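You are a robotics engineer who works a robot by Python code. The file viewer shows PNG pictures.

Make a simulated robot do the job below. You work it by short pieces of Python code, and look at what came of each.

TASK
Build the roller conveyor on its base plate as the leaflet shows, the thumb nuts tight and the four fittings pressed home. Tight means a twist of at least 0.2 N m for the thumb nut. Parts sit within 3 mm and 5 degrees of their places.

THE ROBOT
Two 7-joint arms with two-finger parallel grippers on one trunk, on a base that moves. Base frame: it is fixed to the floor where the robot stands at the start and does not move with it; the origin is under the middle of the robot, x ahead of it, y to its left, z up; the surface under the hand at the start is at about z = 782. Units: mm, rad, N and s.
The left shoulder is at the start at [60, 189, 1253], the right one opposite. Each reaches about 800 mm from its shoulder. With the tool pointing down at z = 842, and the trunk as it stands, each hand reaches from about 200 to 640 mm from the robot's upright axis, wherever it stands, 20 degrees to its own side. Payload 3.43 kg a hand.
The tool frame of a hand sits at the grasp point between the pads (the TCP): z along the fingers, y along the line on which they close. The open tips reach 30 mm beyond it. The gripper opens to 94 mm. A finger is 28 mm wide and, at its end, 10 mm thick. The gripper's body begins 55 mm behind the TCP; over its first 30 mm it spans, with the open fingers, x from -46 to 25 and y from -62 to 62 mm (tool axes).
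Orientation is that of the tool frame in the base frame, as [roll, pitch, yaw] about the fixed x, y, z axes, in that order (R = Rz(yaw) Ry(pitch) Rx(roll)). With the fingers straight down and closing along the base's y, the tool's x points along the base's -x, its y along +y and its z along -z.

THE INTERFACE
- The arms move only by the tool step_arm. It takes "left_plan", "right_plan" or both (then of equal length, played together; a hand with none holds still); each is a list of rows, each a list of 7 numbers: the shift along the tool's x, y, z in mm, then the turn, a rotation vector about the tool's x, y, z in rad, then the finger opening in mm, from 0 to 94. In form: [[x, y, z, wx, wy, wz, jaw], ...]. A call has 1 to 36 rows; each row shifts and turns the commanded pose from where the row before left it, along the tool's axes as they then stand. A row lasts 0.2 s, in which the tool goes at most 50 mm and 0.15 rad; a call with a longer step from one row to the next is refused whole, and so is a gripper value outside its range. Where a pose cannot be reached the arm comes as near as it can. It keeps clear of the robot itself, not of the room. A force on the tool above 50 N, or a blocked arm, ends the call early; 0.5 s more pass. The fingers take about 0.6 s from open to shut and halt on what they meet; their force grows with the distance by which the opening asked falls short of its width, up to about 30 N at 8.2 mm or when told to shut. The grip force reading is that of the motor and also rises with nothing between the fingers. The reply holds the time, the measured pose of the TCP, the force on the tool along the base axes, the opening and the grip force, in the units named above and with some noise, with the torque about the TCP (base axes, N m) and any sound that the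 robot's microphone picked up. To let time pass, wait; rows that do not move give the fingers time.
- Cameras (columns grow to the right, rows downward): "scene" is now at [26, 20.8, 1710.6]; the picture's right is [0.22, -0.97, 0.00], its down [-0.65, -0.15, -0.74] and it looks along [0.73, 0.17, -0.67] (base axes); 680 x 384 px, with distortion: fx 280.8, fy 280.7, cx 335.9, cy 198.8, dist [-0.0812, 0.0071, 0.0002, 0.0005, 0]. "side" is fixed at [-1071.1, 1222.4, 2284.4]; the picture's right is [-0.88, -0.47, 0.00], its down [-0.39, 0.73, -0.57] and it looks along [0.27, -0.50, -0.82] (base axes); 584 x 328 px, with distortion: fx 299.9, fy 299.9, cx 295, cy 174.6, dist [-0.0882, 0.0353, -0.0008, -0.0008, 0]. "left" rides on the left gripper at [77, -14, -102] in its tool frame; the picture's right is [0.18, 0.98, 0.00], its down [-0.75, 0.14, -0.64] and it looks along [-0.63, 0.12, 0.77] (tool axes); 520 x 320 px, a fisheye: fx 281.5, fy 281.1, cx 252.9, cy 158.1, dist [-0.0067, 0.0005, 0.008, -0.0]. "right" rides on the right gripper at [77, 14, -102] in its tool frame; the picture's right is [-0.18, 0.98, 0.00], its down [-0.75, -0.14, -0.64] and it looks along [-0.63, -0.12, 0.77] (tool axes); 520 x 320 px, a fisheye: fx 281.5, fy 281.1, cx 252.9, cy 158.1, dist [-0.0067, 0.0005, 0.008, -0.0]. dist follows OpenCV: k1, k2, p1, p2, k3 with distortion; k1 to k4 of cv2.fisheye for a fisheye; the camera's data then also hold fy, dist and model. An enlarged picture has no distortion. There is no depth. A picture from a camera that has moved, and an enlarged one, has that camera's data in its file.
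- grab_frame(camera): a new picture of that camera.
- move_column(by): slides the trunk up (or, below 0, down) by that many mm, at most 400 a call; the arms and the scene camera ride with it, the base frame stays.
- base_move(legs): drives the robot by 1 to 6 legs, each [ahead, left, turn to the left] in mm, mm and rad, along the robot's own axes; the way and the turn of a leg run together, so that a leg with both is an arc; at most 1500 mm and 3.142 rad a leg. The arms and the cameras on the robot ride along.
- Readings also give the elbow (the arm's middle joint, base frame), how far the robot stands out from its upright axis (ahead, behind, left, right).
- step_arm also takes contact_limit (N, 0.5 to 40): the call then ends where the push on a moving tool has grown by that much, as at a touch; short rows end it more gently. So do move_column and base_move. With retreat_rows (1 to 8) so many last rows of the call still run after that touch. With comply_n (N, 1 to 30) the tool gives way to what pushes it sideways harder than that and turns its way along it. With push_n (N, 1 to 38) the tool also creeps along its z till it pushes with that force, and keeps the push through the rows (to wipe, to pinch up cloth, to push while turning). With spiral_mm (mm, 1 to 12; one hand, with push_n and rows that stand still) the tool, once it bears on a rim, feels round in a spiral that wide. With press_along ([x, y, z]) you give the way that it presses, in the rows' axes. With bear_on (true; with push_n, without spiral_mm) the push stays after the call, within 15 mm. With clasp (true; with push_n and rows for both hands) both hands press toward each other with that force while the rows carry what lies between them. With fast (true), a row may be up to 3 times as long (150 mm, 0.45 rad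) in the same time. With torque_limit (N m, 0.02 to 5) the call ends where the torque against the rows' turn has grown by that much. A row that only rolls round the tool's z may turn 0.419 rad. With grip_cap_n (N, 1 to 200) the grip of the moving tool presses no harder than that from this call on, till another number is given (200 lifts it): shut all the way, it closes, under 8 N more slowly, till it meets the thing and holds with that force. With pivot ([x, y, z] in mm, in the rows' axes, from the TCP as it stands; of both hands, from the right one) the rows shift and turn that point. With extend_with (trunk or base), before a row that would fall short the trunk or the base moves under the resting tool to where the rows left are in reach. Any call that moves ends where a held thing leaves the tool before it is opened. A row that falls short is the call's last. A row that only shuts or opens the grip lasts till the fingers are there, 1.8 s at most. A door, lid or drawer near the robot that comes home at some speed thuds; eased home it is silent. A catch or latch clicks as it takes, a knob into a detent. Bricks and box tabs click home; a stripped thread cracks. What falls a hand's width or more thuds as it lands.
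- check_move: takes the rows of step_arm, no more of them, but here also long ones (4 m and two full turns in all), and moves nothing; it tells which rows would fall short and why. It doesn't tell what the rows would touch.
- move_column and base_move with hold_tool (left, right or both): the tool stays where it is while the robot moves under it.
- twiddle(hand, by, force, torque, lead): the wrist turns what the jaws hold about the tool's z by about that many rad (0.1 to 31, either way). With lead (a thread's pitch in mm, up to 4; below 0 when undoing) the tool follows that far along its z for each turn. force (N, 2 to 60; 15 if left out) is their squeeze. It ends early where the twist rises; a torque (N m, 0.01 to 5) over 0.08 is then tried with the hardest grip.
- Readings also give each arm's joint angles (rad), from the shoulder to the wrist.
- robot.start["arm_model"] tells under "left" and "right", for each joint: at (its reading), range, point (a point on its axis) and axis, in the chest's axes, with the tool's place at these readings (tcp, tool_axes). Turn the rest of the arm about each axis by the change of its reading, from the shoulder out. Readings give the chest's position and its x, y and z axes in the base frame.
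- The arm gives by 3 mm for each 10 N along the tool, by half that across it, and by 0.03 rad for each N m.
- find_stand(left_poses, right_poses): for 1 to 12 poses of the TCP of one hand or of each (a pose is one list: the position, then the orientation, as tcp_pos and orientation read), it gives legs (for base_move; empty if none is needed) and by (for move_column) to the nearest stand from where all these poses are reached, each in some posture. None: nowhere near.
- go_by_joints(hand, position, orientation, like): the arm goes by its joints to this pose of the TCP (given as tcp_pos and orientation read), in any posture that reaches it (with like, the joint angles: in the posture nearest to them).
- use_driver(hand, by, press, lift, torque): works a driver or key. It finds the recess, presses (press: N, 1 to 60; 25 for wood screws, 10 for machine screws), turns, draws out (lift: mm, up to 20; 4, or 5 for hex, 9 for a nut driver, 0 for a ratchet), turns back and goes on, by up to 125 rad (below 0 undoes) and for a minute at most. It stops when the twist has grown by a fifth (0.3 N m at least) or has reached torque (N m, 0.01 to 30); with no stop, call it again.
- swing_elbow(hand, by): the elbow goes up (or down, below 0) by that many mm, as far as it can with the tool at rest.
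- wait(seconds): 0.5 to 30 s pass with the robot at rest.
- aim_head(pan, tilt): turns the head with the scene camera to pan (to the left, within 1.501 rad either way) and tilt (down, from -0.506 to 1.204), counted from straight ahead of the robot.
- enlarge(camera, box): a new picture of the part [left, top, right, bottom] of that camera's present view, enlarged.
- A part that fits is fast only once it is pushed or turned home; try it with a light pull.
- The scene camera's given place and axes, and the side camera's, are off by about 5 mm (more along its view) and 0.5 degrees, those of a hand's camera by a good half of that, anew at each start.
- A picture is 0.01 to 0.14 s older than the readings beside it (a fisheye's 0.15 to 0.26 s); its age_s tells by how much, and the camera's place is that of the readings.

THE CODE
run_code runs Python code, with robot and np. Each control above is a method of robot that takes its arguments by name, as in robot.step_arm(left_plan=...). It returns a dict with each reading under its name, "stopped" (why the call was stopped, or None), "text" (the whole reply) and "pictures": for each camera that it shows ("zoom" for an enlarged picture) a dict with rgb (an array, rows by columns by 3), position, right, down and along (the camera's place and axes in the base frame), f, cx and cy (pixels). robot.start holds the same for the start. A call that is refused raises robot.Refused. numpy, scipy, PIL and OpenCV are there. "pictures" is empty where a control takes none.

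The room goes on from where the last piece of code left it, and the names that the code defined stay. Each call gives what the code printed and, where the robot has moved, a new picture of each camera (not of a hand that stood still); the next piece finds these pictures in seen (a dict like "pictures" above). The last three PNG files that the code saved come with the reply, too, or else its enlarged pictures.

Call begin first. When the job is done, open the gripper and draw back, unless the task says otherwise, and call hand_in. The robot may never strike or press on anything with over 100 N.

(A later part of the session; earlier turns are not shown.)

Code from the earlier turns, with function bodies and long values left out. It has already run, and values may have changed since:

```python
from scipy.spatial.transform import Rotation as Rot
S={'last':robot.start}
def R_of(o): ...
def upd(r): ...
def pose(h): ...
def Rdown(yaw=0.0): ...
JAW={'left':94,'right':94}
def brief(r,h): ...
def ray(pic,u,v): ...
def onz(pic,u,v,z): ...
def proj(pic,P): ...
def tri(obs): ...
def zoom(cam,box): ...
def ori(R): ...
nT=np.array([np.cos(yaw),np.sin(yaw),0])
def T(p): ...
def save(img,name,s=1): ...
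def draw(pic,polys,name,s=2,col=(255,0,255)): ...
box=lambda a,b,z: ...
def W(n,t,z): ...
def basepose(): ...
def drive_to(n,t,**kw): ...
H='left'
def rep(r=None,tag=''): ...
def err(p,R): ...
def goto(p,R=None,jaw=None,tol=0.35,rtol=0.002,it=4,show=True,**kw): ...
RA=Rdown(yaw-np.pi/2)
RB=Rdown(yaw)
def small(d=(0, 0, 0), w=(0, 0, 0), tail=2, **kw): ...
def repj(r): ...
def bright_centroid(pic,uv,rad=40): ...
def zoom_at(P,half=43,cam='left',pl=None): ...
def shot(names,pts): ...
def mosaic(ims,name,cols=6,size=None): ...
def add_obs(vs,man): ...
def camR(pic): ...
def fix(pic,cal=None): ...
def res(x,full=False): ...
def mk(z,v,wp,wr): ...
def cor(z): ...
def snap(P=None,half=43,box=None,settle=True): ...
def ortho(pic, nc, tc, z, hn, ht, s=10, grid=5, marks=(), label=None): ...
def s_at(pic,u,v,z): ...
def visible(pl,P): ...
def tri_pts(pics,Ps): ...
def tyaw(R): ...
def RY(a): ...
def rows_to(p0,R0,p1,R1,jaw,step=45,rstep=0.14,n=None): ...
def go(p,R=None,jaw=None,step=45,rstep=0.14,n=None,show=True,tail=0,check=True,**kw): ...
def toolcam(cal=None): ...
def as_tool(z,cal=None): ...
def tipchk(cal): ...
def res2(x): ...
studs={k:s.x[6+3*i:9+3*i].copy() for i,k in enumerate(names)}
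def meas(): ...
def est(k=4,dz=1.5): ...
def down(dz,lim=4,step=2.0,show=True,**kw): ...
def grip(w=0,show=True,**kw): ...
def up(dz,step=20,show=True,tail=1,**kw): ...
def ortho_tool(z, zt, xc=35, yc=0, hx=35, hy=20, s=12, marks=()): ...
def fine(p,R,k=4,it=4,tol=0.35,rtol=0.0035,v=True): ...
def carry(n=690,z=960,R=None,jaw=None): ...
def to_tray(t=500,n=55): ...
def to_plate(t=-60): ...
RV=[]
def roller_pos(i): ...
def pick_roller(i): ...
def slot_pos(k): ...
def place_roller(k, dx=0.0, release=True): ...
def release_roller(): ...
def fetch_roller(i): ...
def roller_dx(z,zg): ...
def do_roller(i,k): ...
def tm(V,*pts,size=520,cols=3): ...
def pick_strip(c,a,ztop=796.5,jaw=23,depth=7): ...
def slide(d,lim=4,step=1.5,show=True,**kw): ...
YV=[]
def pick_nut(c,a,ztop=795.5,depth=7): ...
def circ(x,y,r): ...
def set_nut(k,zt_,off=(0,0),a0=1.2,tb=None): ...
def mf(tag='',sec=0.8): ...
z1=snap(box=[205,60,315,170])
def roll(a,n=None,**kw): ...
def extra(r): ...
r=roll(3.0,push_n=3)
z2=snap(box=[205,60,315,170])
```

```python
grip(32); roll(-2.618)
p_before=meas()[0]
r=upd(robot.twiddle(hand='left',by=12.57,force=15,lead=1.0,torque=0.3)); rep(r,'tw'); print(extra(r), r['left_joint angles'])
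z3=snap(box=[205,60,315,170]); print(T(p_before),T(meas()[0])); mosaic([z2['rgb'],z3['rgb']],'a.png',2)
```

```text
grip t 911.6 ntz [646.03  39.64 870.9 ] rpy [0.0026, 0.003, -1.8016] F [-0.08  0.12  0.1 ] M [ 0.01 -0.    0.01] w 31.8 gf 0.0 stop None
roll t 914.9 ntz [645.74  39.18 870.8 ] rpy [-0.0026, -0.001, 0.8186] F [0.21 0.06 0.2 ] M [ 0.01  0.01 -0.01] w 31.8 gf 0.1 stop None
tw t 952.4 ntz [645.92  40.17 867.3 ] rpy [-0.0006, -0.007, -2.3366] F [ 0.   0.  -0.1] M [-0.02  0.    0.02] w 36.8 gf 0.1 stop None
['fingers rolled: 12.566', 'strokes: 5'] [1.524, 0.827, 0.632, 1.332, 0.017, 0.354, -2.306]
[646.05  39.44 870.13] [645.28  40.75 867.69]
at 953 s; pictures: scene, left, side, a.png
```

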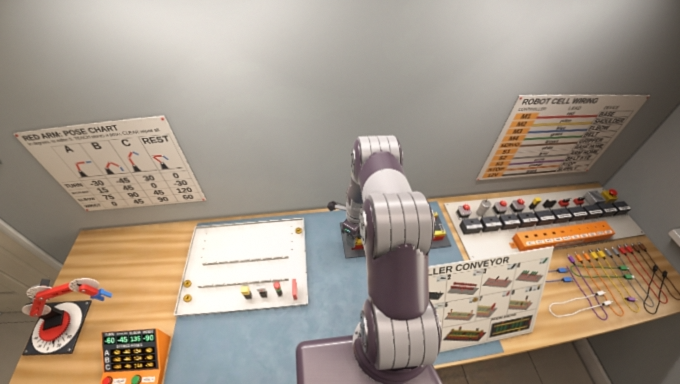

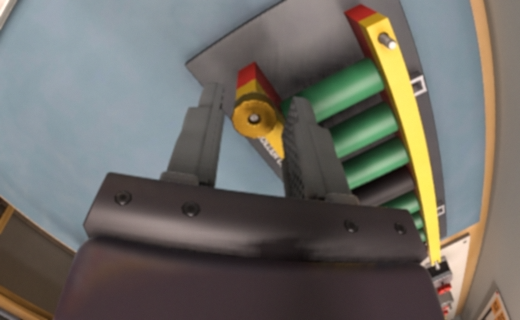

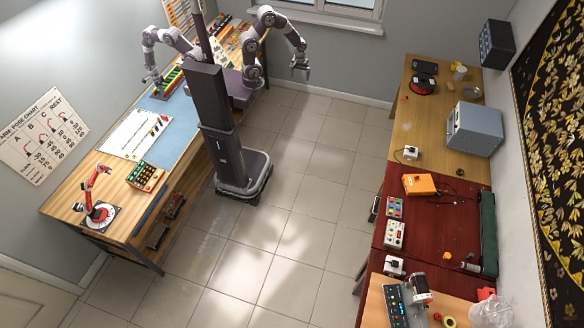

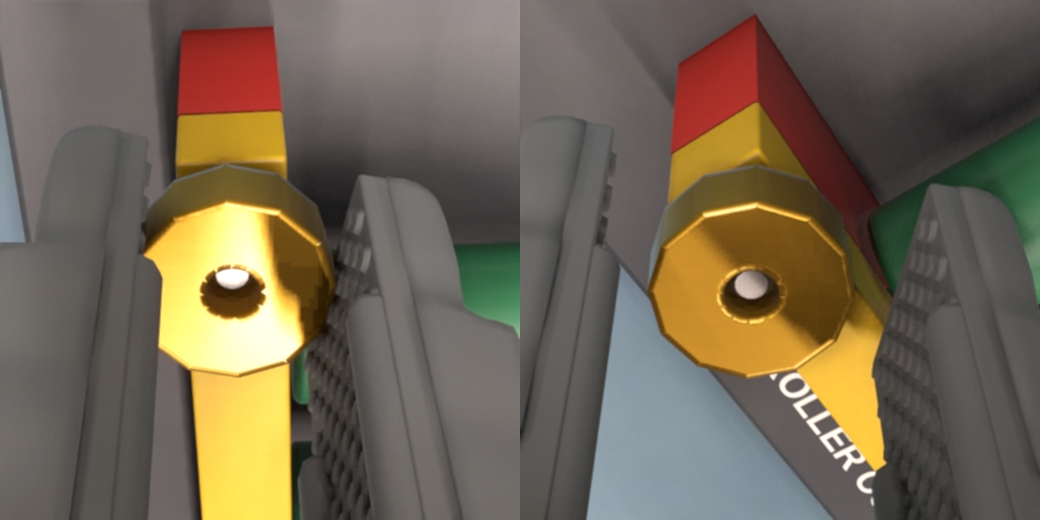

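```python
def rewind(target=1.5):
    JAW[H]=max(33,min(40,S['last']['left_gripper_width']))
    a=tyaw(pose(H)[1]); k=round((target-a)/(np.pi/6))
    if k: 
        n=int(np.ceil(abs(k*np.pi/6)/0.35))
        upd(robot.step_arm(left_plan=[[0,0,0,0,0,-k*np.pi/6/n,JAW[H]]]*n+[[0,0,0,0,0,0,JAW[H]]]))
def tw(by,torque=0.3,force=15):
    r=upd(robot.twiddle(hand='left',by=by,force=force,lead=1.0,torque=torque)); rep(r,'tw'); print(extra(r)); JAW[H]=r['left_gripper_width']
    return r
rewind(); rep()
r=tw(31)
z4=snap(box=[205,60,315,170]); print(T(meas()[0])); mosaic([z3['rgb'],z4['rgb']],'a.png',2)
```

```text
t 955.7 ntz [646.01  40.66 867.5 ] rpy [0.0046, 0.008, 1.3316] F [-0.71  0.03 -0.5 ] M [ 0.01 -0.01 -0.02] w 36.8 gf 0.0 stop None
tw t 1010.0 ntz [645.69  40.61 867.2 ] rpy [-0.0076, 0.0, -2.1766] F [-0.69  0.12 -0.3 ] M [ 0.02 -0.03  0.02] w 38.1 gf 0.0 stop the twist at the wrist rose to the torque asked for
['fingers rolled: 12.2', 'strokes: 8', 'stopped: the twist at the wrist rose to the torque asked for']
[645.43  40.61 867.98]
at 1011 s; pictures: scene, left, side, a.png
```

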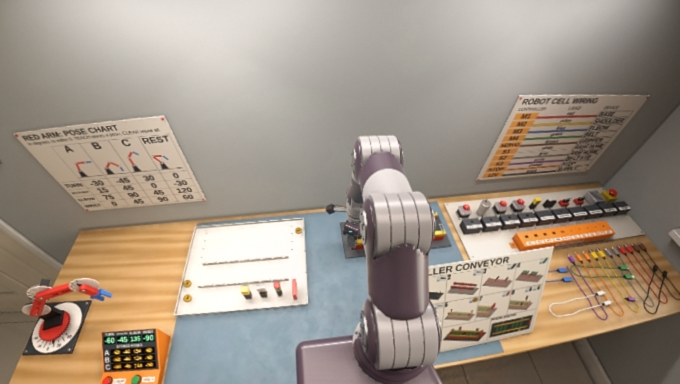

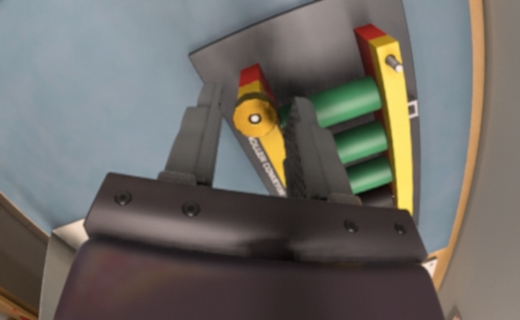

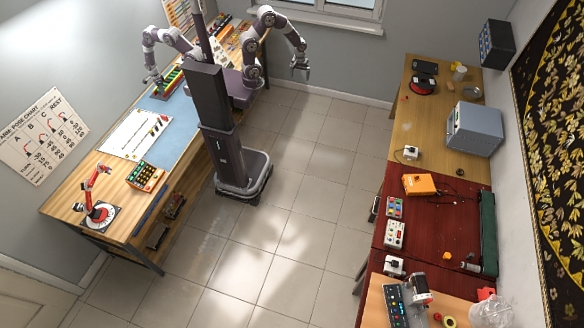

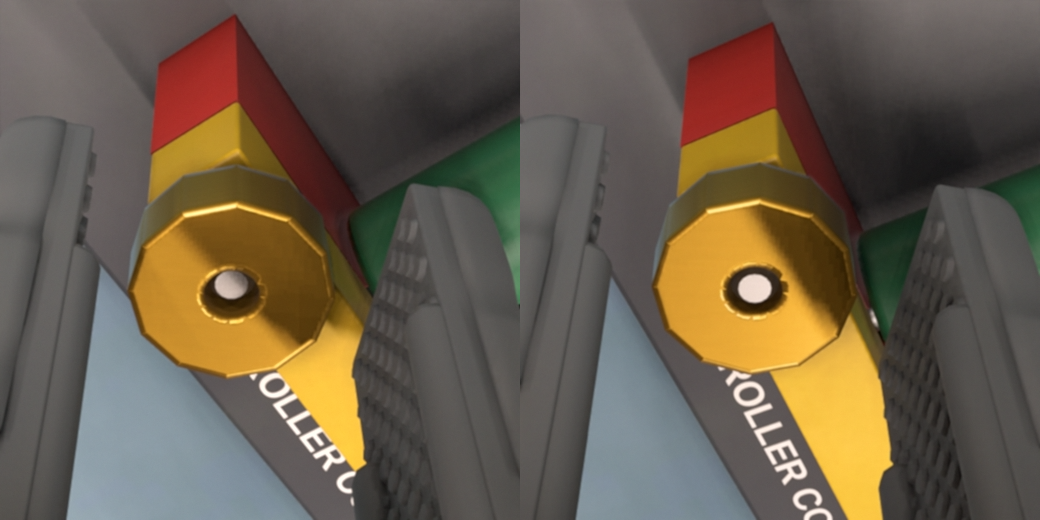

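```python
JAW[H]=40
up(30,step=10,show=False)
go(W(646,60,915),RB,jaw=94,show=False,rstep=0.15)
# low view from the left end: camera looks along -t
th=np.radians(38)
Rl=Rot.from_rotvec(-th*nT).as_matrix()@RA
print(T(Rl[:,2]))
go(W(668,130,900),RA,show=False,rstep=0.15)
go(W(668,110,880),Rl,tail=1)
pl=snap(); print(T(pl['position']),proj(pl,studs['NL']))
zl1=snap(studs['NL']-[0,0,10],settle=False); zl2=snap(studs['FL']-[0,0,10],settle=False)
mosaic([zl1['rgb'],zl2['rgb']],'a.png',2)
```

```text
[-0.   -0.62 -0.79]
 t 1019.0 ntz [668.95 109.99 880.5 ] rpy [0.0026, -0.659, -1.5676] F [ 0.39 -0.68  0.  ] M [0.03 0.   0.03] w 93.9 gf 0.1 stop None
[650.32 237.41 915.28] [[215.23 116.55]]
at 1020 s; pictures: scene, left, side, a.png
```

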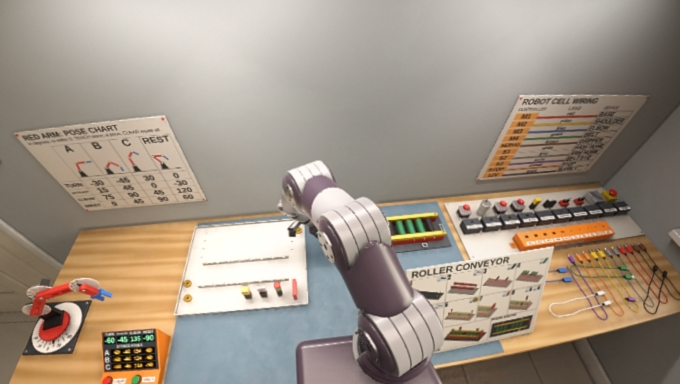

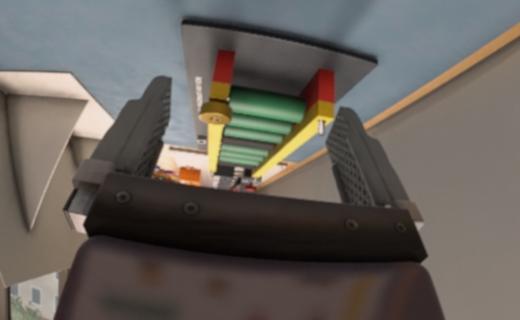

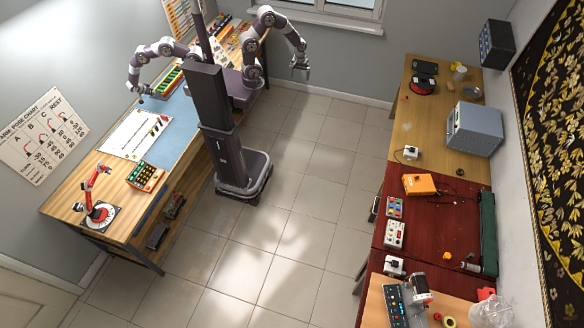

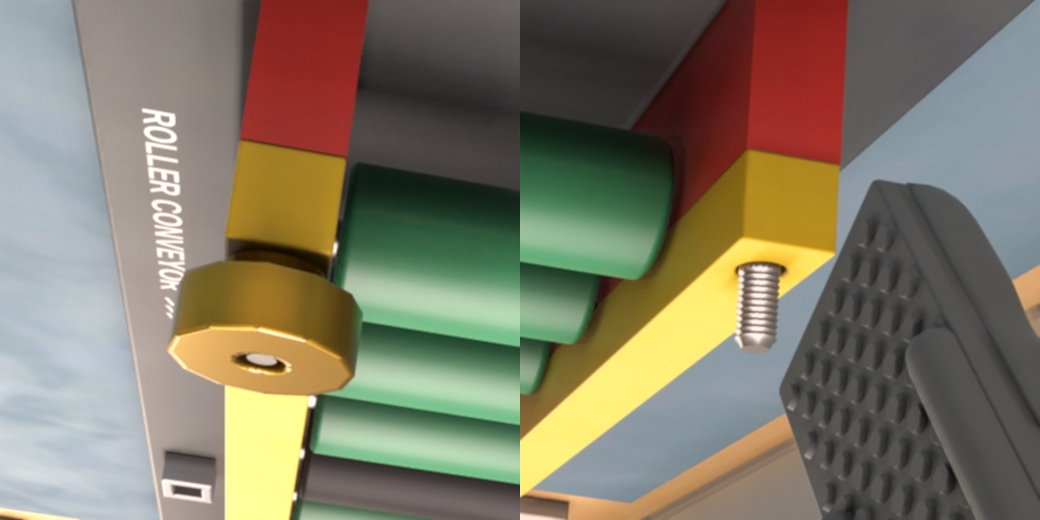

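```python
go(W(668,130,905),RA,show=False)
def twist_check(tq=0.30,total=0.6):
    grip(0,show=False); r=upd(robot.wait(seconds=0.5)); m0=r['left_torque'][2]; a0=tyaw(pose(H)[1])
    log=[]
    for i in range(int(total/0.03)):
        r=upd(robot.step_arm(left_plan=[[0,0,0,0,0,0.03,0]]+[[0,0,0,0,0,0,0]]))
        m=np.mean([r['left_torque'][2]]+[upd(robot.wait(seconds=0.5))['left_torque'][2] for j in range(1)])
        log.append((round(a0-tyaw(pose(H)[1]),3),round(float(m),2),r['left_gripper_width']))
        if r['stopped'] or extra(r): print(extra(r))
        if m>=tq or r['stopped']: break
    print('start M',m0,log)
    return log
P=T(studs['NL']); Rn=RY(-2.1766+5*np.pi/6)
go(W(P[0],P[1],905),Rn,jaw=34,show=False,rstep=0.15); pp=W(P[0],P[1],880); go(pp,Rn,tail=1,show=False); fine(pp,Rn,k=3,it=2,tol=0.5,rtol=0.006)
down(13,lim=4)
za=snap(box=[205,60,315,170])
log=twist_check()
zb=snap(box=[205,60,315,170])
grip(34); zc_=snap(box=[205,60,315,170]); up(40,step=10)
mosaic([za['rgb'],zb['rgb'],zc_['rgb']],'a.png',3)
```

```text
fine err [1.27 1.05 0.42] [-0.0017, 0.0021, 0.0026]
  fine err [0.73 0.51 0.9 ] [-0.0016, 0.0022, 0.0029]
down t 1030.0 ntz [646.51  40.06 867.1 ] rpy [0.0016, -0.002, 0.4386] F [-0.38 -0.44  0.  ] M [ 0.01 -0.   -0.01] w 34.0 gf 0.0 stop None
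start M 0.02 [(0.025, 0.04, 23.4), (0.063, 0.0, 23.8), (0.091, -0.01, 23.1), (0.118, -0.01, 23.1), (0.147, -0.08, 22.9), (0.183, -0.08, 22.6), (0.204, 0.05, 22.6), (0.239, 0.14, 22.5), (0.268, 0.22, 22.5), (0.294, 0.26, 22.5), (0.326, 0.24, 22.6), (0.355, 0.24, 22.6), (0.382, 0.25, 22.6), (0.413, 0.19, 22.8), (0.445, 0.26, 22.9), (0.476, 0.22, 23.1), (0.505, 0.22, 23.2), (0.531, 0.28, 23.1), (0.565, 0.26, 23.3), (0.594, 0.21, 23.3)]
grip t 1053.9 ntz [646.56  39.24 867.3 ] rpy [-0.0026, 0.001, -0.1554] F [-0.41 -0.03  0.6 ] M [ 0.    0.02 -0.04] w 34.3 gf 0.1 stop None
up t 1055.6 ntz [646.76  40.32 908.2 ] rpy [-0.0026, 0.001, -0.1554] F [-0.17 -0.38  0.1 ] M [0.   0.02 0.02] w 34.3 gf 0.0 stop None
at 1056 s; pictures: scene, left, side, a.png
```

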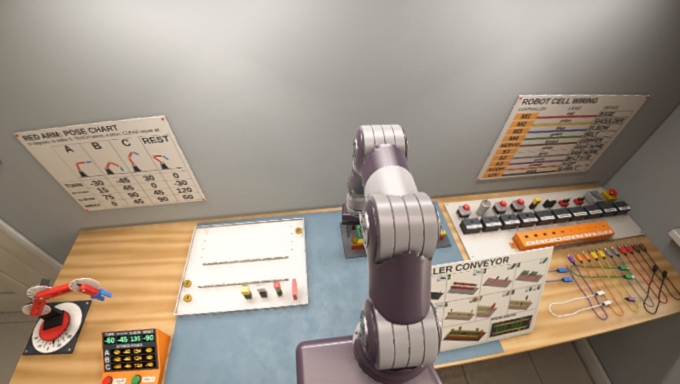

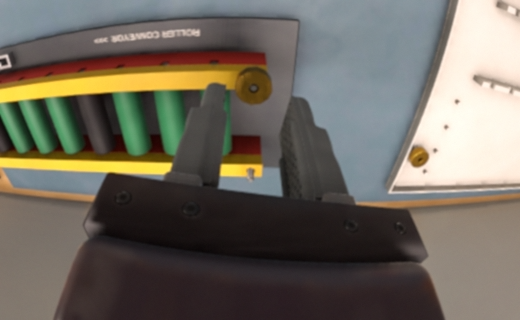

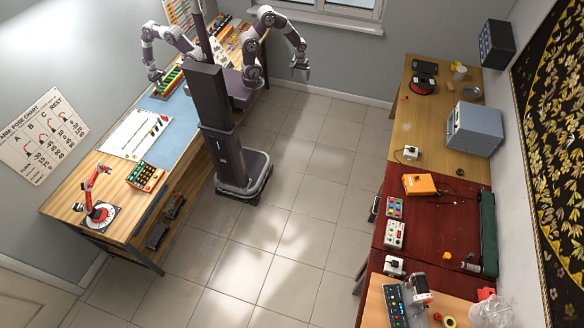

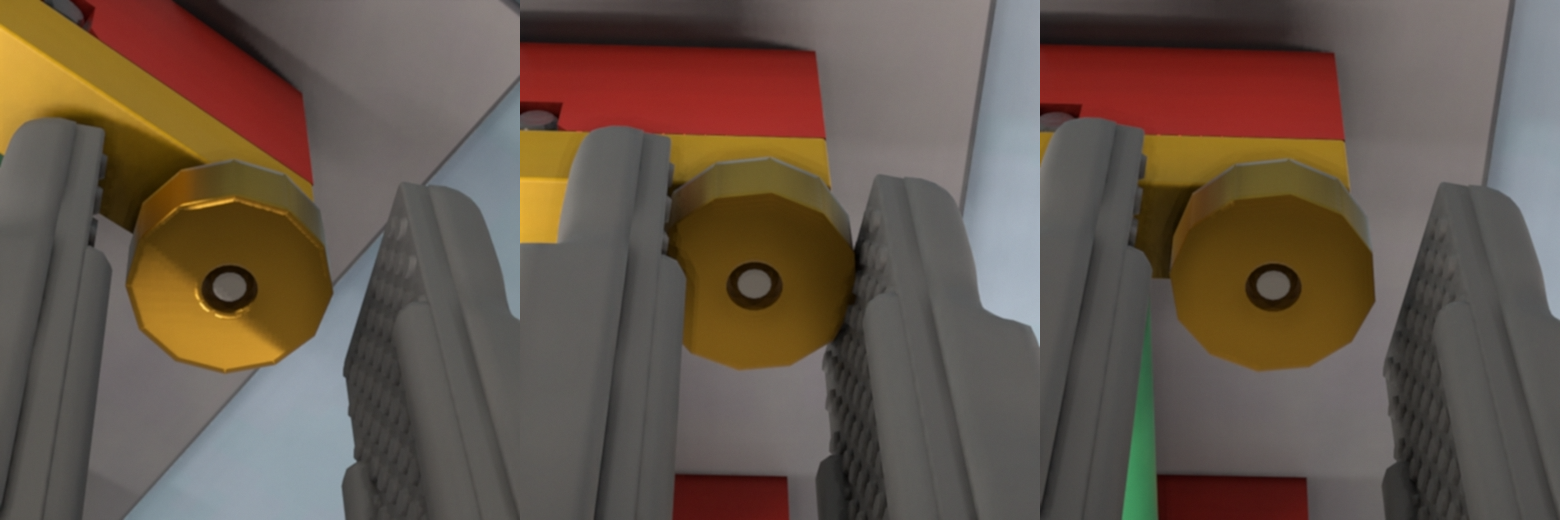

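```python
P=T(studs['NL'])
def spokes(c,r0=9,r1=14): return [np.array([[c[0]+r0*np.cos(a),c[1]+r0*np.sin(a)],[c[0]+r1*np.cos(a),c[1]+r1*np.sin(a)]]) for a in np.arange(4)*np.pi/2]
mosaic([ortho(z,P[0],P[1],843.7,16,16,s=16,marks=spokes(P)) for z in (z4,za,zb,zc_)],'a.png',2)
```

```text
at 1056 s; pictures: a.png
```

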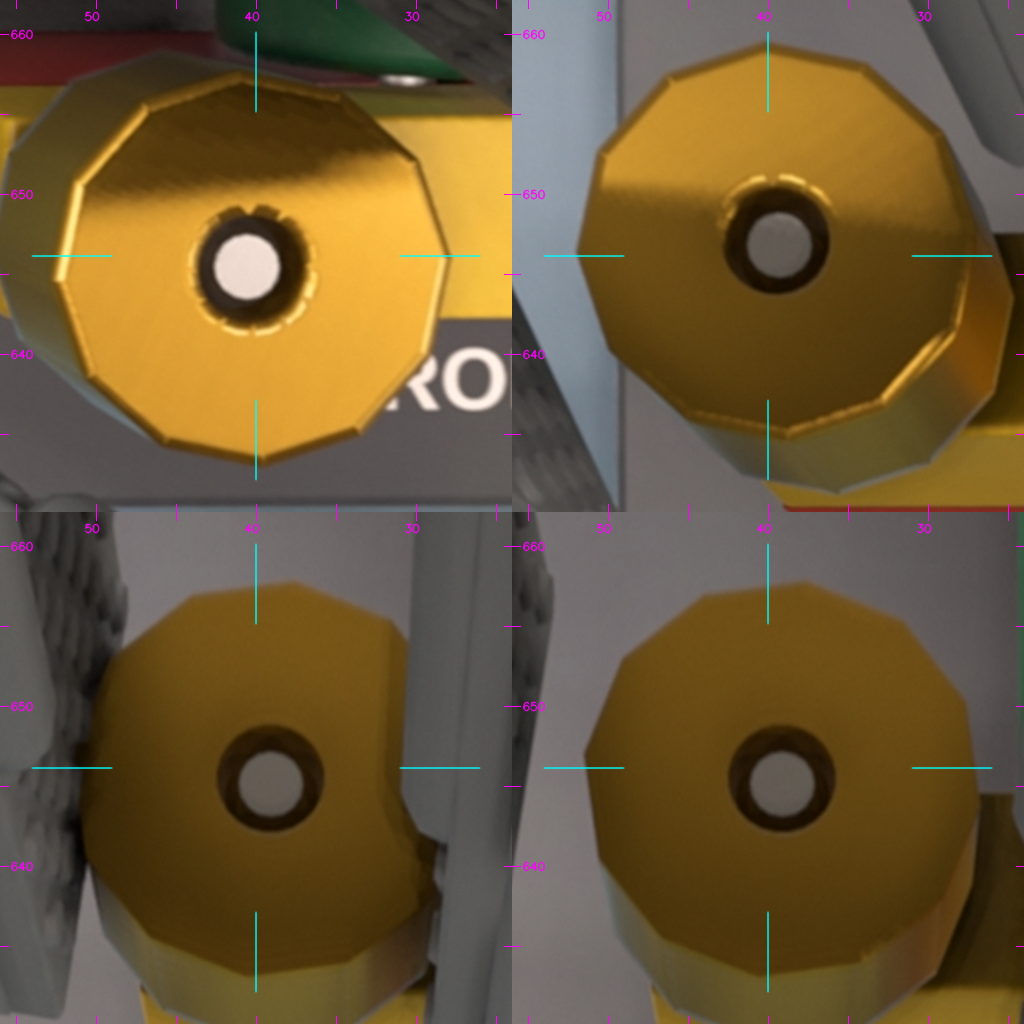

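```python
def regrip_pos(k,a,z=862.5):
    P=T(studs[k]); Rn=RY(a)
    go(W(P[0],P[1],900),Rn,jaw=34,show=False,rstep=0.15); pp=W(P[0],P[1],880); go(pp,Rn,tail=1,show=False); fine(pp,Rn,k=3,it=2,tol=0.5,rtol=0.006)
    return down(880-z,lim=4)
regrip_pos('NL',np.radians(-7.2+15+30))
za=snap(box=[205,60,315,170])
grip(0); mf('gripped')
a0=tyaw(pose(H)[1])
r=upd(robot.step_arm(left_plan=[[0,0,0,0,0,0.05,0]]*12,torque_limit=0.4)); rep(r); print(extra(r), 'turned',a0-tyaw(pose(H)[1]))
for i in range(3): mf()
zb=snap(box=[205,60,315,170])
grip(34); zc_=snap(box=[205,60,315,170])
mosaic([ortho(z,P[0],P[1],843.7,16,16,s=16,marks=spokes(P)) for z in (za,zb,zc_)],'a.png',3)
```

```text
fine err [-0.53  0.06  1.07] [-0.0063, 0.0003, -0.0016]
  fine err [-0.11 -0.18  0.34] [0.0015, -0.0007, -0.0023]
down t 1062.9 ntz [644.98  40.03 863.6 ] rpy [-0.0026, 0.0, 0.6616] F [-0.13  1.55  1.7 ] M [-0.03 -0.    0.  ] w 34.3 gf 0.0 stop None
grip t 1064.2 ntz [646.02  40.15 863.8 ] rpy [-0.0046, 0.002, 0.6666] F [ 3.7  -1.48  0.  ] M [-0.02  0.    0.2 ] w 22.8 gf 30.3 stop None
gripped p [646.58  40.43 863.72] meanF [ 2.39 -2.32  4.58] M [-0.06  0.01  0.17]
 t 1068.0 ntz [646.57  38.73 863.4 ] rpy [-0.0036, -0.006, 0.0556] F [ 2.92 -2.96 10.8 ] M [-0.15 -0.23 -0.14] w 23.3 gf 30.0 stop None
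[] turned 0.6130000000000001
 p [646.8   39.36 863.43] meanF [ 2.23 -3.1   5.2 ] M [-0.09 -0.07 -0.15]
 p [646.73  39.41 863.44] meanF [ 2.29 -3.42  2.09] M [-0.12 -0.04 -0.05]
 p [646.73  39.41 863.44] meanF [ 2.29 -2.99  2.26] M [-0.13  0.02 -0.09]
grip t 1072.1 ntz [646.06  38.72 863.5 ] rpy [-0.0036, -0.004, 0.0556] F [-0.03 -0.71  0.5 ] M [ 0.02  0.04 -0.01] w 33.9 gf 0.0 stop None
at 1073 s; pictures: scene, left, side, a.png
```

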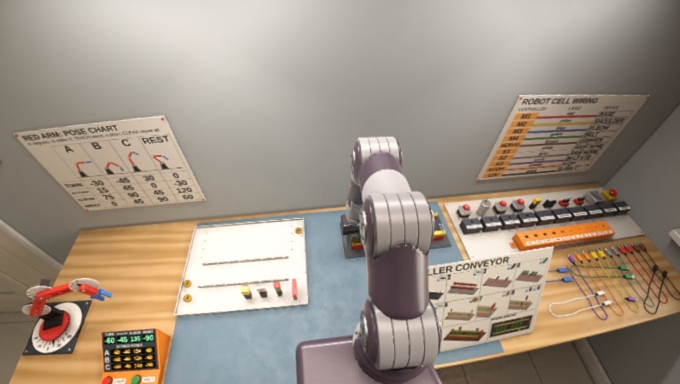

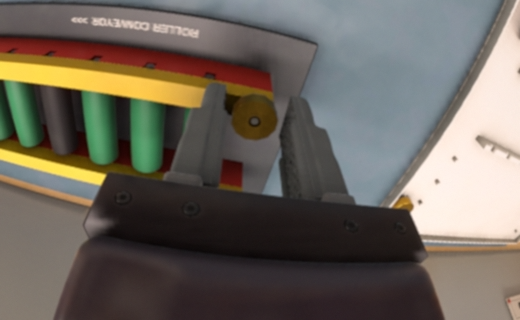

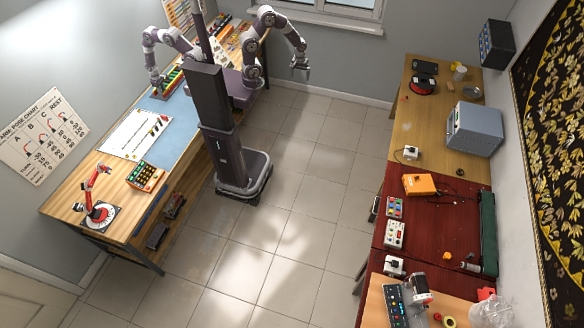

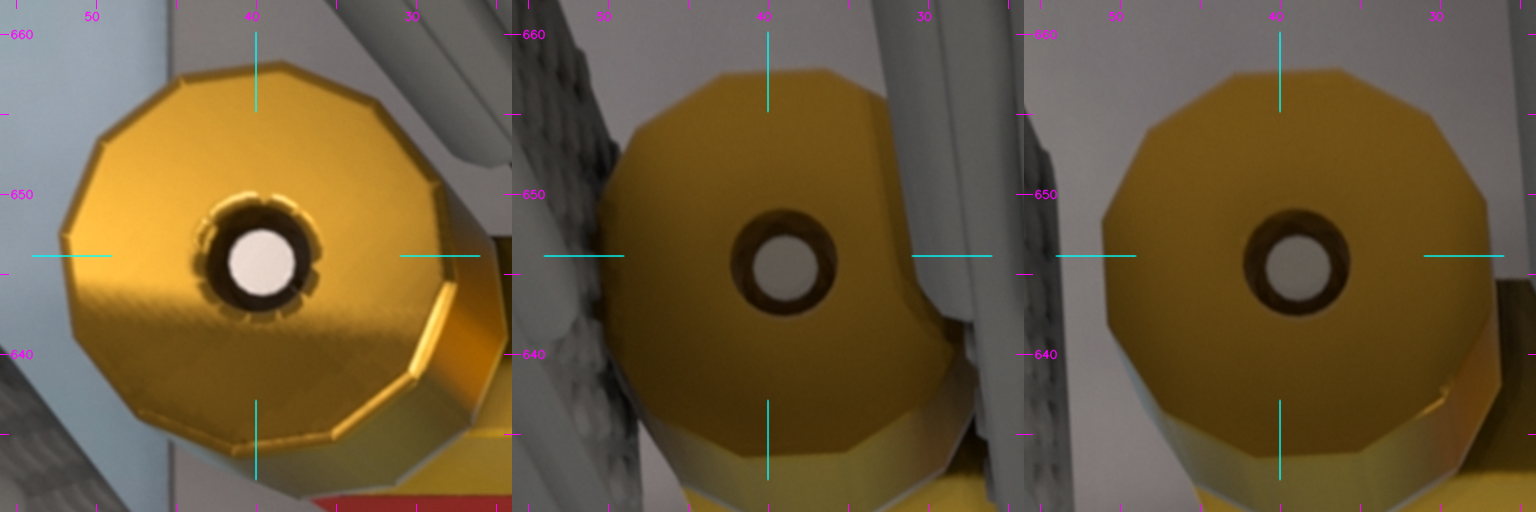

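```python
up(2.0,step=2); roll(-np.pi/6)
grip(0); 
ims=[];a0=tyaw(pose(H)[1])
for i in range(9):
    if i: r=upd(robot.step_arm(left_plan=[[0,0,0,0,0,0.08,0]]))
    r=S['last']; z=snap(box=[215,75,300,160],settle=False)
    print(i,'tool deg %.1f'%np.degrees(a0-tyaw(pose(H)[1])),'M',T(np.array(r['left_torque'])),'F',T(np.array(r['left_force'])),'w',r['left_gripper_width'],extra(r))
    ims.append(ortho(z,P[0],P[1],843.7,16,16,s=12,marks=spokes(P),label=str(i)))
    if r['left_torque'][2]>0.45: break
grip(34)
mosaic(ims,'a.png',3)
```

```text
up t 1073.1 ntz [645.33  40.27 864.2 ] rpy [-0.0036, -0.006, 0.0556] F [ 0.82 -1.06 -0.6 ] M [-0.03  0.02  0.03] w 33.9 gf 0.0 stop None
roll t 1074.1 ntz [645.59  40.63 863.8 ] rpy [0.0016, 0.0, 0.5846] F [ 0.66  0.29 -0.9 ] M [-0.03  0.02  0.01] w 33.9 gf 0.1 stop None
grip t 1075.1 ntz [645.64  40.32 863.9 ] rpy [0.0016, 0.0, 0.5846] F [ 1.18 -1.94 -0.3 ] M [-0.03 -0.02  0.06] w 23.2 gf 29.4 stop None
0 tool deg 0.0 M [-0.03 -0.02  0.06] F [ 1.18 -1.94 -0.3 ] w 23.2 []
1 tool deg 4.1 M [-0.08  0.    0.28] F [ 1.4 -3.5  0.5] w 23.3 []
2 tool deg 8.7 M [-0.05 -0.04  0.18] F [ 1.8  -0.73 -0.3 ] w 23.3 []
3 tool deg 13.5 M [-0.02 -0.03  0.21] F [ 0.5  -1.72  2.1 ] w 24.0 []
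4 tool deg 18.3 M [-0.05  0.04  0.09] F [ 0.22 -2.17 -0.1 ] w 24.0 []
5 tool deg 22.7 M [0.   0.02 0.09] F [ 0.51 -1.11 -0.6 ] w 23.9 []
6 tool deg 27.6 M [ 0.02 -0.07 -0.11] F [ 0.81 -0.55 -1.  ] w 23.7 []
7 tool deg 32.1 M [-0.05 -0.01 -0.02] F [ 0.36 -3.62 -0.1 ] w 23.2 []
8 tool deg 36.8 M [-0.01 -0.03  0.03] F [ 1.16 -2.04 -0.2 ] w 22.4 []
grip t 1081.1 ntz [645.3   39.57 865.1 ] rpy [0.0006, -0.001, -0.0584] F [-0.63 -0.7   0.3 ] M [ 0.02 -0.02  0.  ] w 34.3 gf 0.0 stop None
at 1081 s; pictures: scene, left, side, a.png
```

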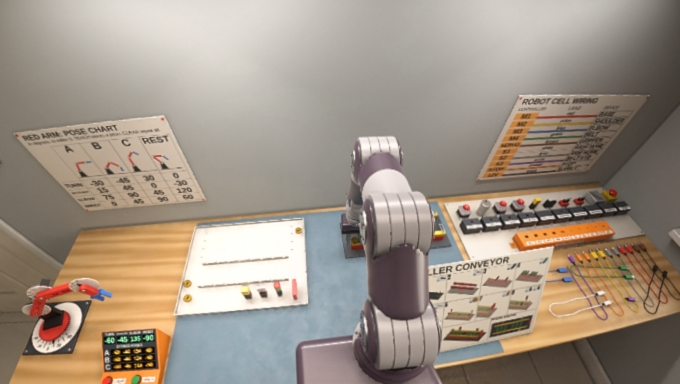

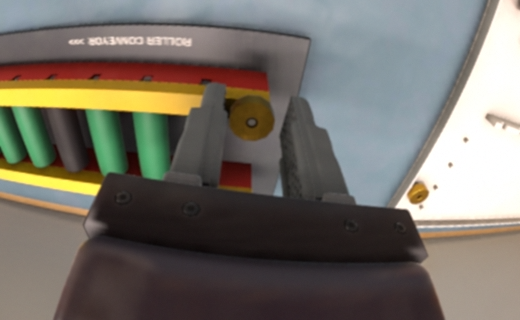

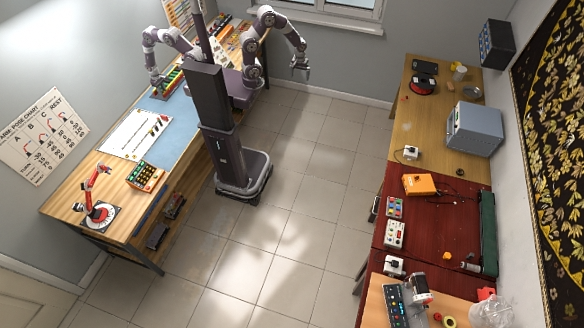

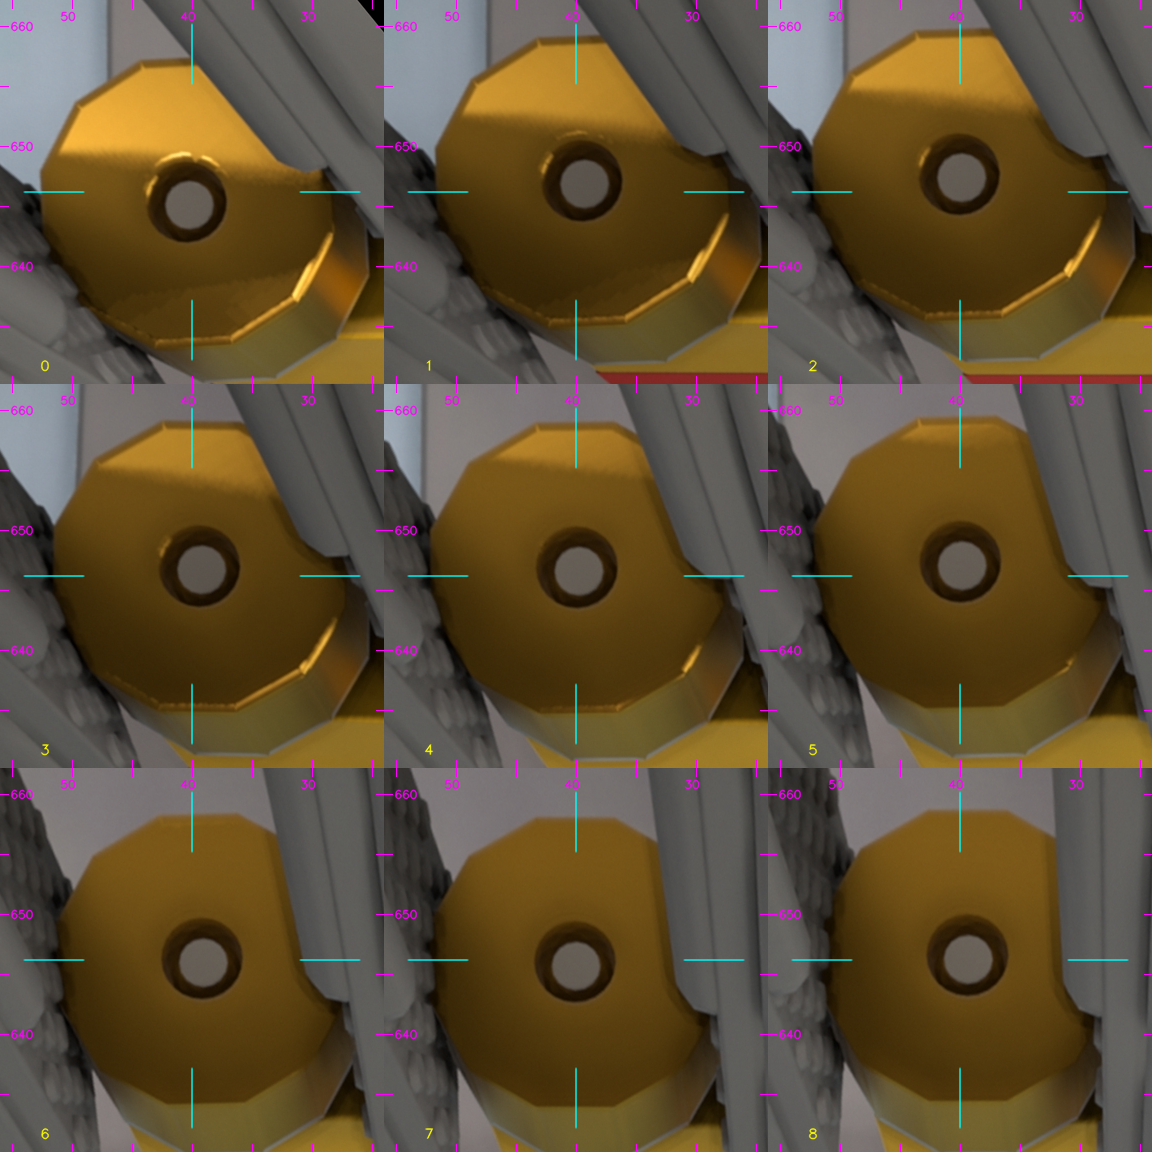

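```python
up(40,step=10)
NUT={1:(742.5,235.1),3:(567.7,613.7),4:(515.7,602.3)}
mosaic([ortho(YV[4],*NUT[1],795.5,16,16,s=16,marks=spokes(NUT[1])),ortho(RV[4],*NUT[3],795,16,16,s=16,marks=spokes(NUT[3])),ortho(RV[4],*NUT[4],795,16,16,s=16,marks=spokes(NUT[4]))],'a.png',3)
```

```text
up t 1082.4 ntz [645.65  40.93 904.  ] rpy [0.0006, -0.001, -0.0584] F [-0.13 -1.3   0.4 ] M [ 0.01 -0.01  0.01] w 34.3 gf 0.0 stop None
at 1082 s; pictures: scene, left, side, a.png
```

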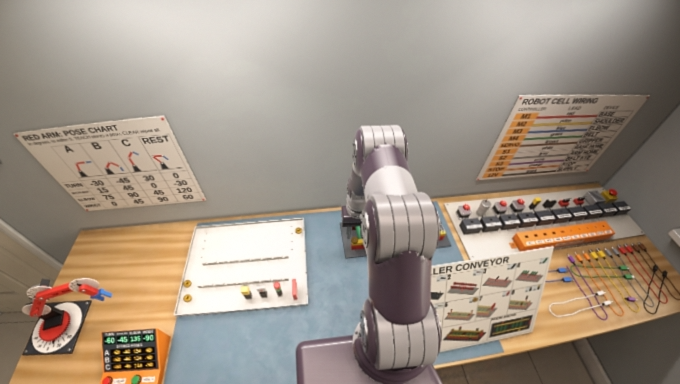

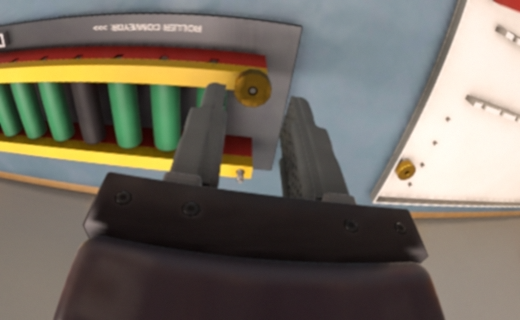

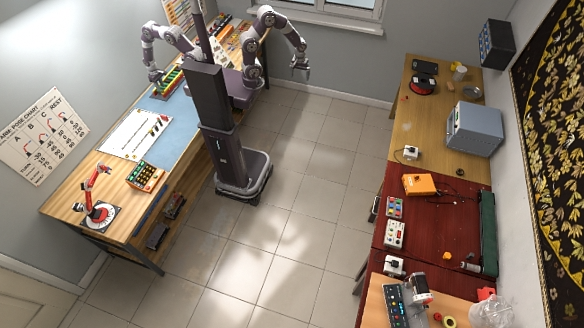

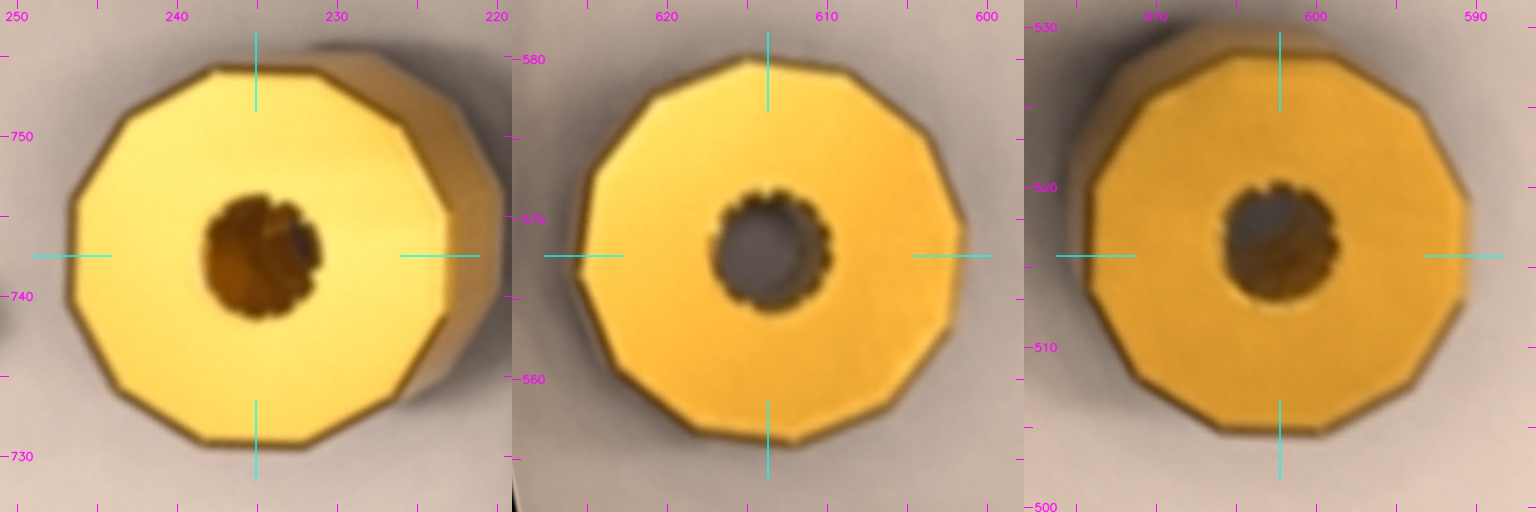

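```python
carry(n=680,z=925,R=RA); drive_to(54,240); upd(robot.wait(seconds=1))
pe,zn=pick_nut((742.5,235.0),-np.pi/2-0.03)
zt_=pe[2]-795.5; print(zt_)
def show_nut(zn,zt_): return ortho_tool(zn,zt_,xc=0,hx=16.25,hy=16.25,s=16,marks=[circ(0,0,3.8),circ(0,0,12.2)])[0]
mosaic([zn['rgb'],show_nut(zn,zt_)],'a.png',2)
```

```text
base at [ 54.68 238.99   0.  ] dh -0.0022 stop None
  fine err [-0.52 -0.32  1.63] [-0.0073, -0.0069, 0.0062]
  fine err [ 0.47  0.46 -0.15] [0.0034, -0.0, -0.0025]
  fine err [0.78 0.38 0.75] [0.0037, -0.0006, -0.002]
down t 1102.1 ntz [742.82 234.28 818.3 ] rpy [-0.0016, 0.006, -1.5986] F [-0.26  0.25 -0.2 ] M [ 0.03 -0.02  0.05] w 31.7 gf 0.1 stop None
grip t 1102.9 ntz [742.62 234.31 818.2 ] rpy [-0.0016, 0.006, -1.6036] F [ 0.52 -0.5  -0.4 ] M [-0.02 -0.01  0.  ] w 22.2 gf 29.3 stop None
gripped [742.64 235.18 818.47]
up t 1105.1 ntz [744.18 232.81 854.3 ] rpy [-0.0026, 0.006, -1.6036] F [ 0.51  0.01 -0.3 ] M [0.01 0.01 0.01] w 22.2 gf 29.8 stop None
22.965558139314
at 1106 s; pictures: scene, right, left, side, a.png
```

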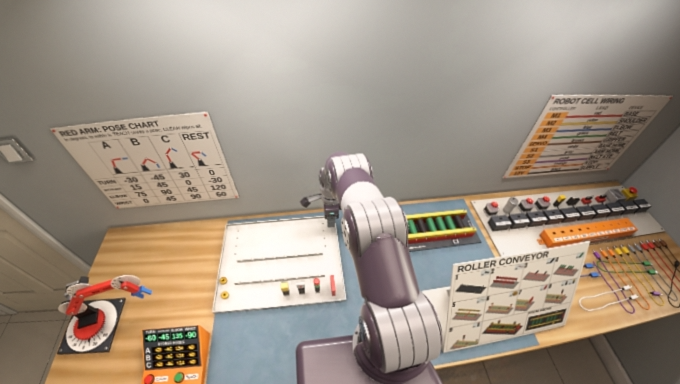

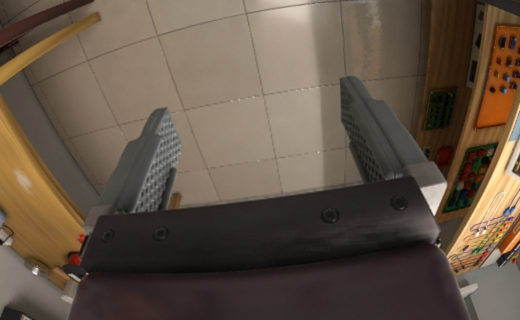

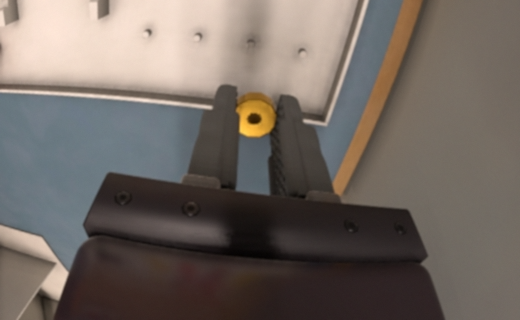

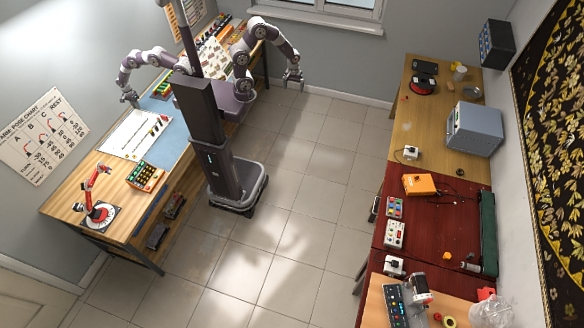

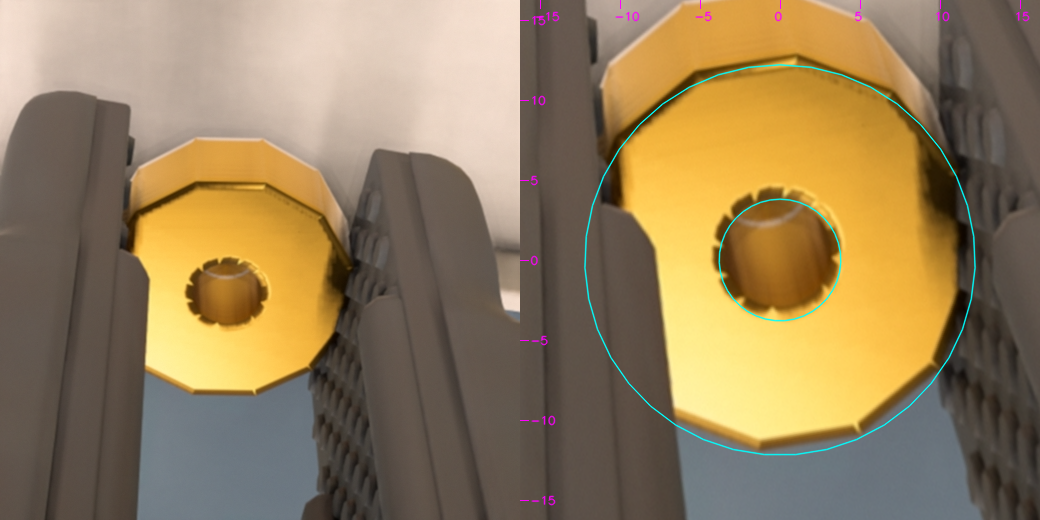

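```python
def meanF(sec=0.6):
    r=upd(robot.wait(seconds=sec)); return T(np.array(r['left_mean force']))
def insert(zmin,lim=4,step=0.5,zok=None,F0=np.zeros(3),tries=6):
    for i in range(tries):
        z=meas()[0][2]
        if z-zmin<0.4: break
        r=down(min(z-zmin,step*35),lim=lim,step=step,show=False)
        F=meanF()-F0; z=meas()[0][2]; print('  ins z %.1f'%z,'F',F,'stopped' if r['stopped'] else '',[x for x in extra(r) if 'force on the tool changed' not in x])
        lat=np.linalg.norm(F[:2])
        if lat>1.2: small((F[0]*0.16,F[1]*0.16,0),tail=1)
        if r['stopped'] and zok is not None and z<zok: break
    return meas()[0][2]
def set_nut(k,zt_,off=(0,0),a0=1.45):
    P=T(studs[k]); Rn=RY(a0)
    o=Rn@np.array([off[0],off[1],0])
    pp=W(P[0],P[1],843.3+zt_+17)-o
    go(pp+[0,0,25],Rn,show=False,rstep=0.15); go(pp,Rn,tail=1,show=False)
    fine(pp,Rn,k=5,it=4,tol=0.3,rtol=0.004)
    F0=meanF(1.0)
    z=insert(843.3+zt_+2,zok=843.3+zt_+6.3,F0=F0)
    print('nut top z',z-zt_); return z-zt_
carry(n=690,z=925,R=RB); drive_to(54,105); upd(robot.wait(seconds=1))
zt=set_nut('FL',zt_,(0.55,-0.15))
z1=snap(box=[205,60,315,170]); save(z1['rgb'],'a.png')
```

```text
base at [ 53.89 103.59   0.  ] dh -0.0042 stop None
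  fine err [-0.14 -0.78 -1.21] [0.0008, -0.0056, 0.0015]
  fine err [-0.42 -0.28  0.79] [0.0005, -0.0056, 0.0011]
  fine err [ 0.34  0.34 -0.2 ] [-0.0063, 0.0028, 0.0027]
  fine err [-0.34 -0.08 -0.04] [0.0021, 0.0006, 0.0022]
  ins z 872.0 F [0.31 0.34 0.71] stopped []
nut top z 849.0759701645316
at 1133 s; pictures: scene, right, left, side, a.png
```

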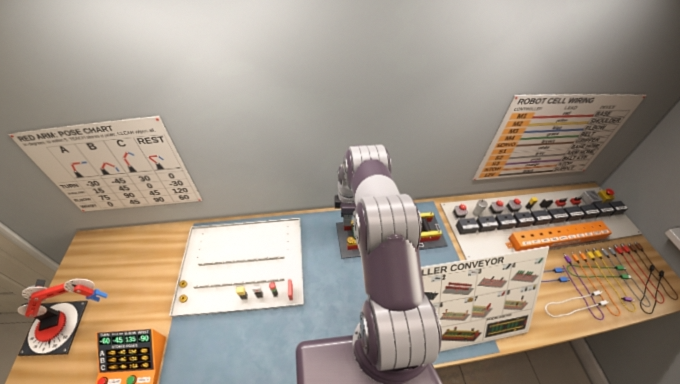

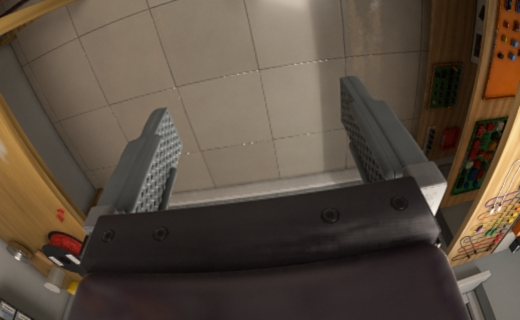

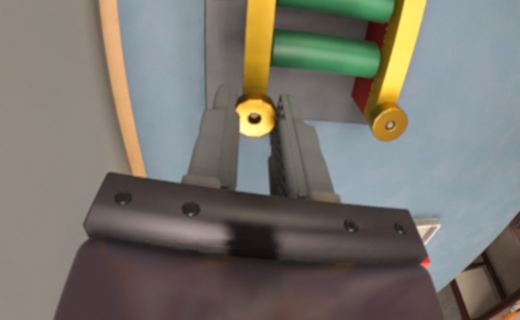

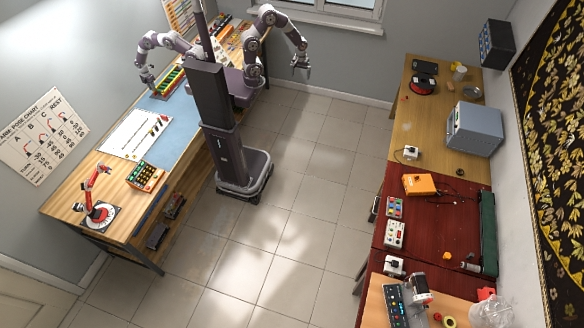

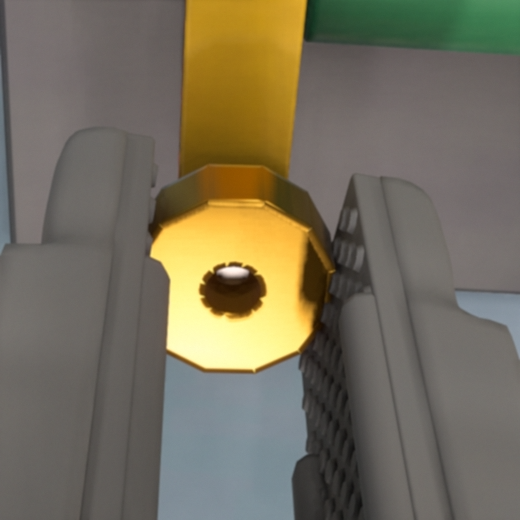

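```python
def run_nut(k):
    r=roll(3.0,push_n=3); print(extra(r))
    grip(33,show=False); rewind(1.5)
    P=T(studs[k]); p,R=meas(); Rn=RY(tyaw(R)); pp=W(P[0],P[1],869.5)
    fine(pp,Rn,k=3,it=2,tol=0.4,rtol=0.006)
    r=tw(31,torque=0.3)
    return r
r=run_nut('FL')
z4=snap(box=[205,60,315,170]); P=T(studs['FL'])
mosaic([z4['rgb'],ortho(z4,P[0],P[1],843.7,16.25,16.25,s=16,marks=spokes(P))],'a.png',2)
```

```text
roll t 1136.9 ntz [729.58  39.85 871.9 ] rpy [0.0006, 0.002, -1.5556] F [-0.34  2.6   3.6 ] M [0.04 0.01 0.03] w 22.1 gf 30.0 stop None
[]
  fine err [-0.72  0.83 -0.7 ] [0.0023, -0.0023, 0.0037]
  fine err [ 1.06 -0.23 -0.48] [0.0029, -0.0026, 0.0066]
tw t 1218.1 ntz [729.    40.56 868.  ] rpy [0.0026, -0.005, -2.6066] F [ 0.21 -0.55 -0.3 ] M [-0.01  0.01 -0.01] w 35.6 gf 0.1 stop None
['fingers rolled: 23.038', 'strokes: 9']
at 1219 s; pictures: scene, left, side, a.png
```

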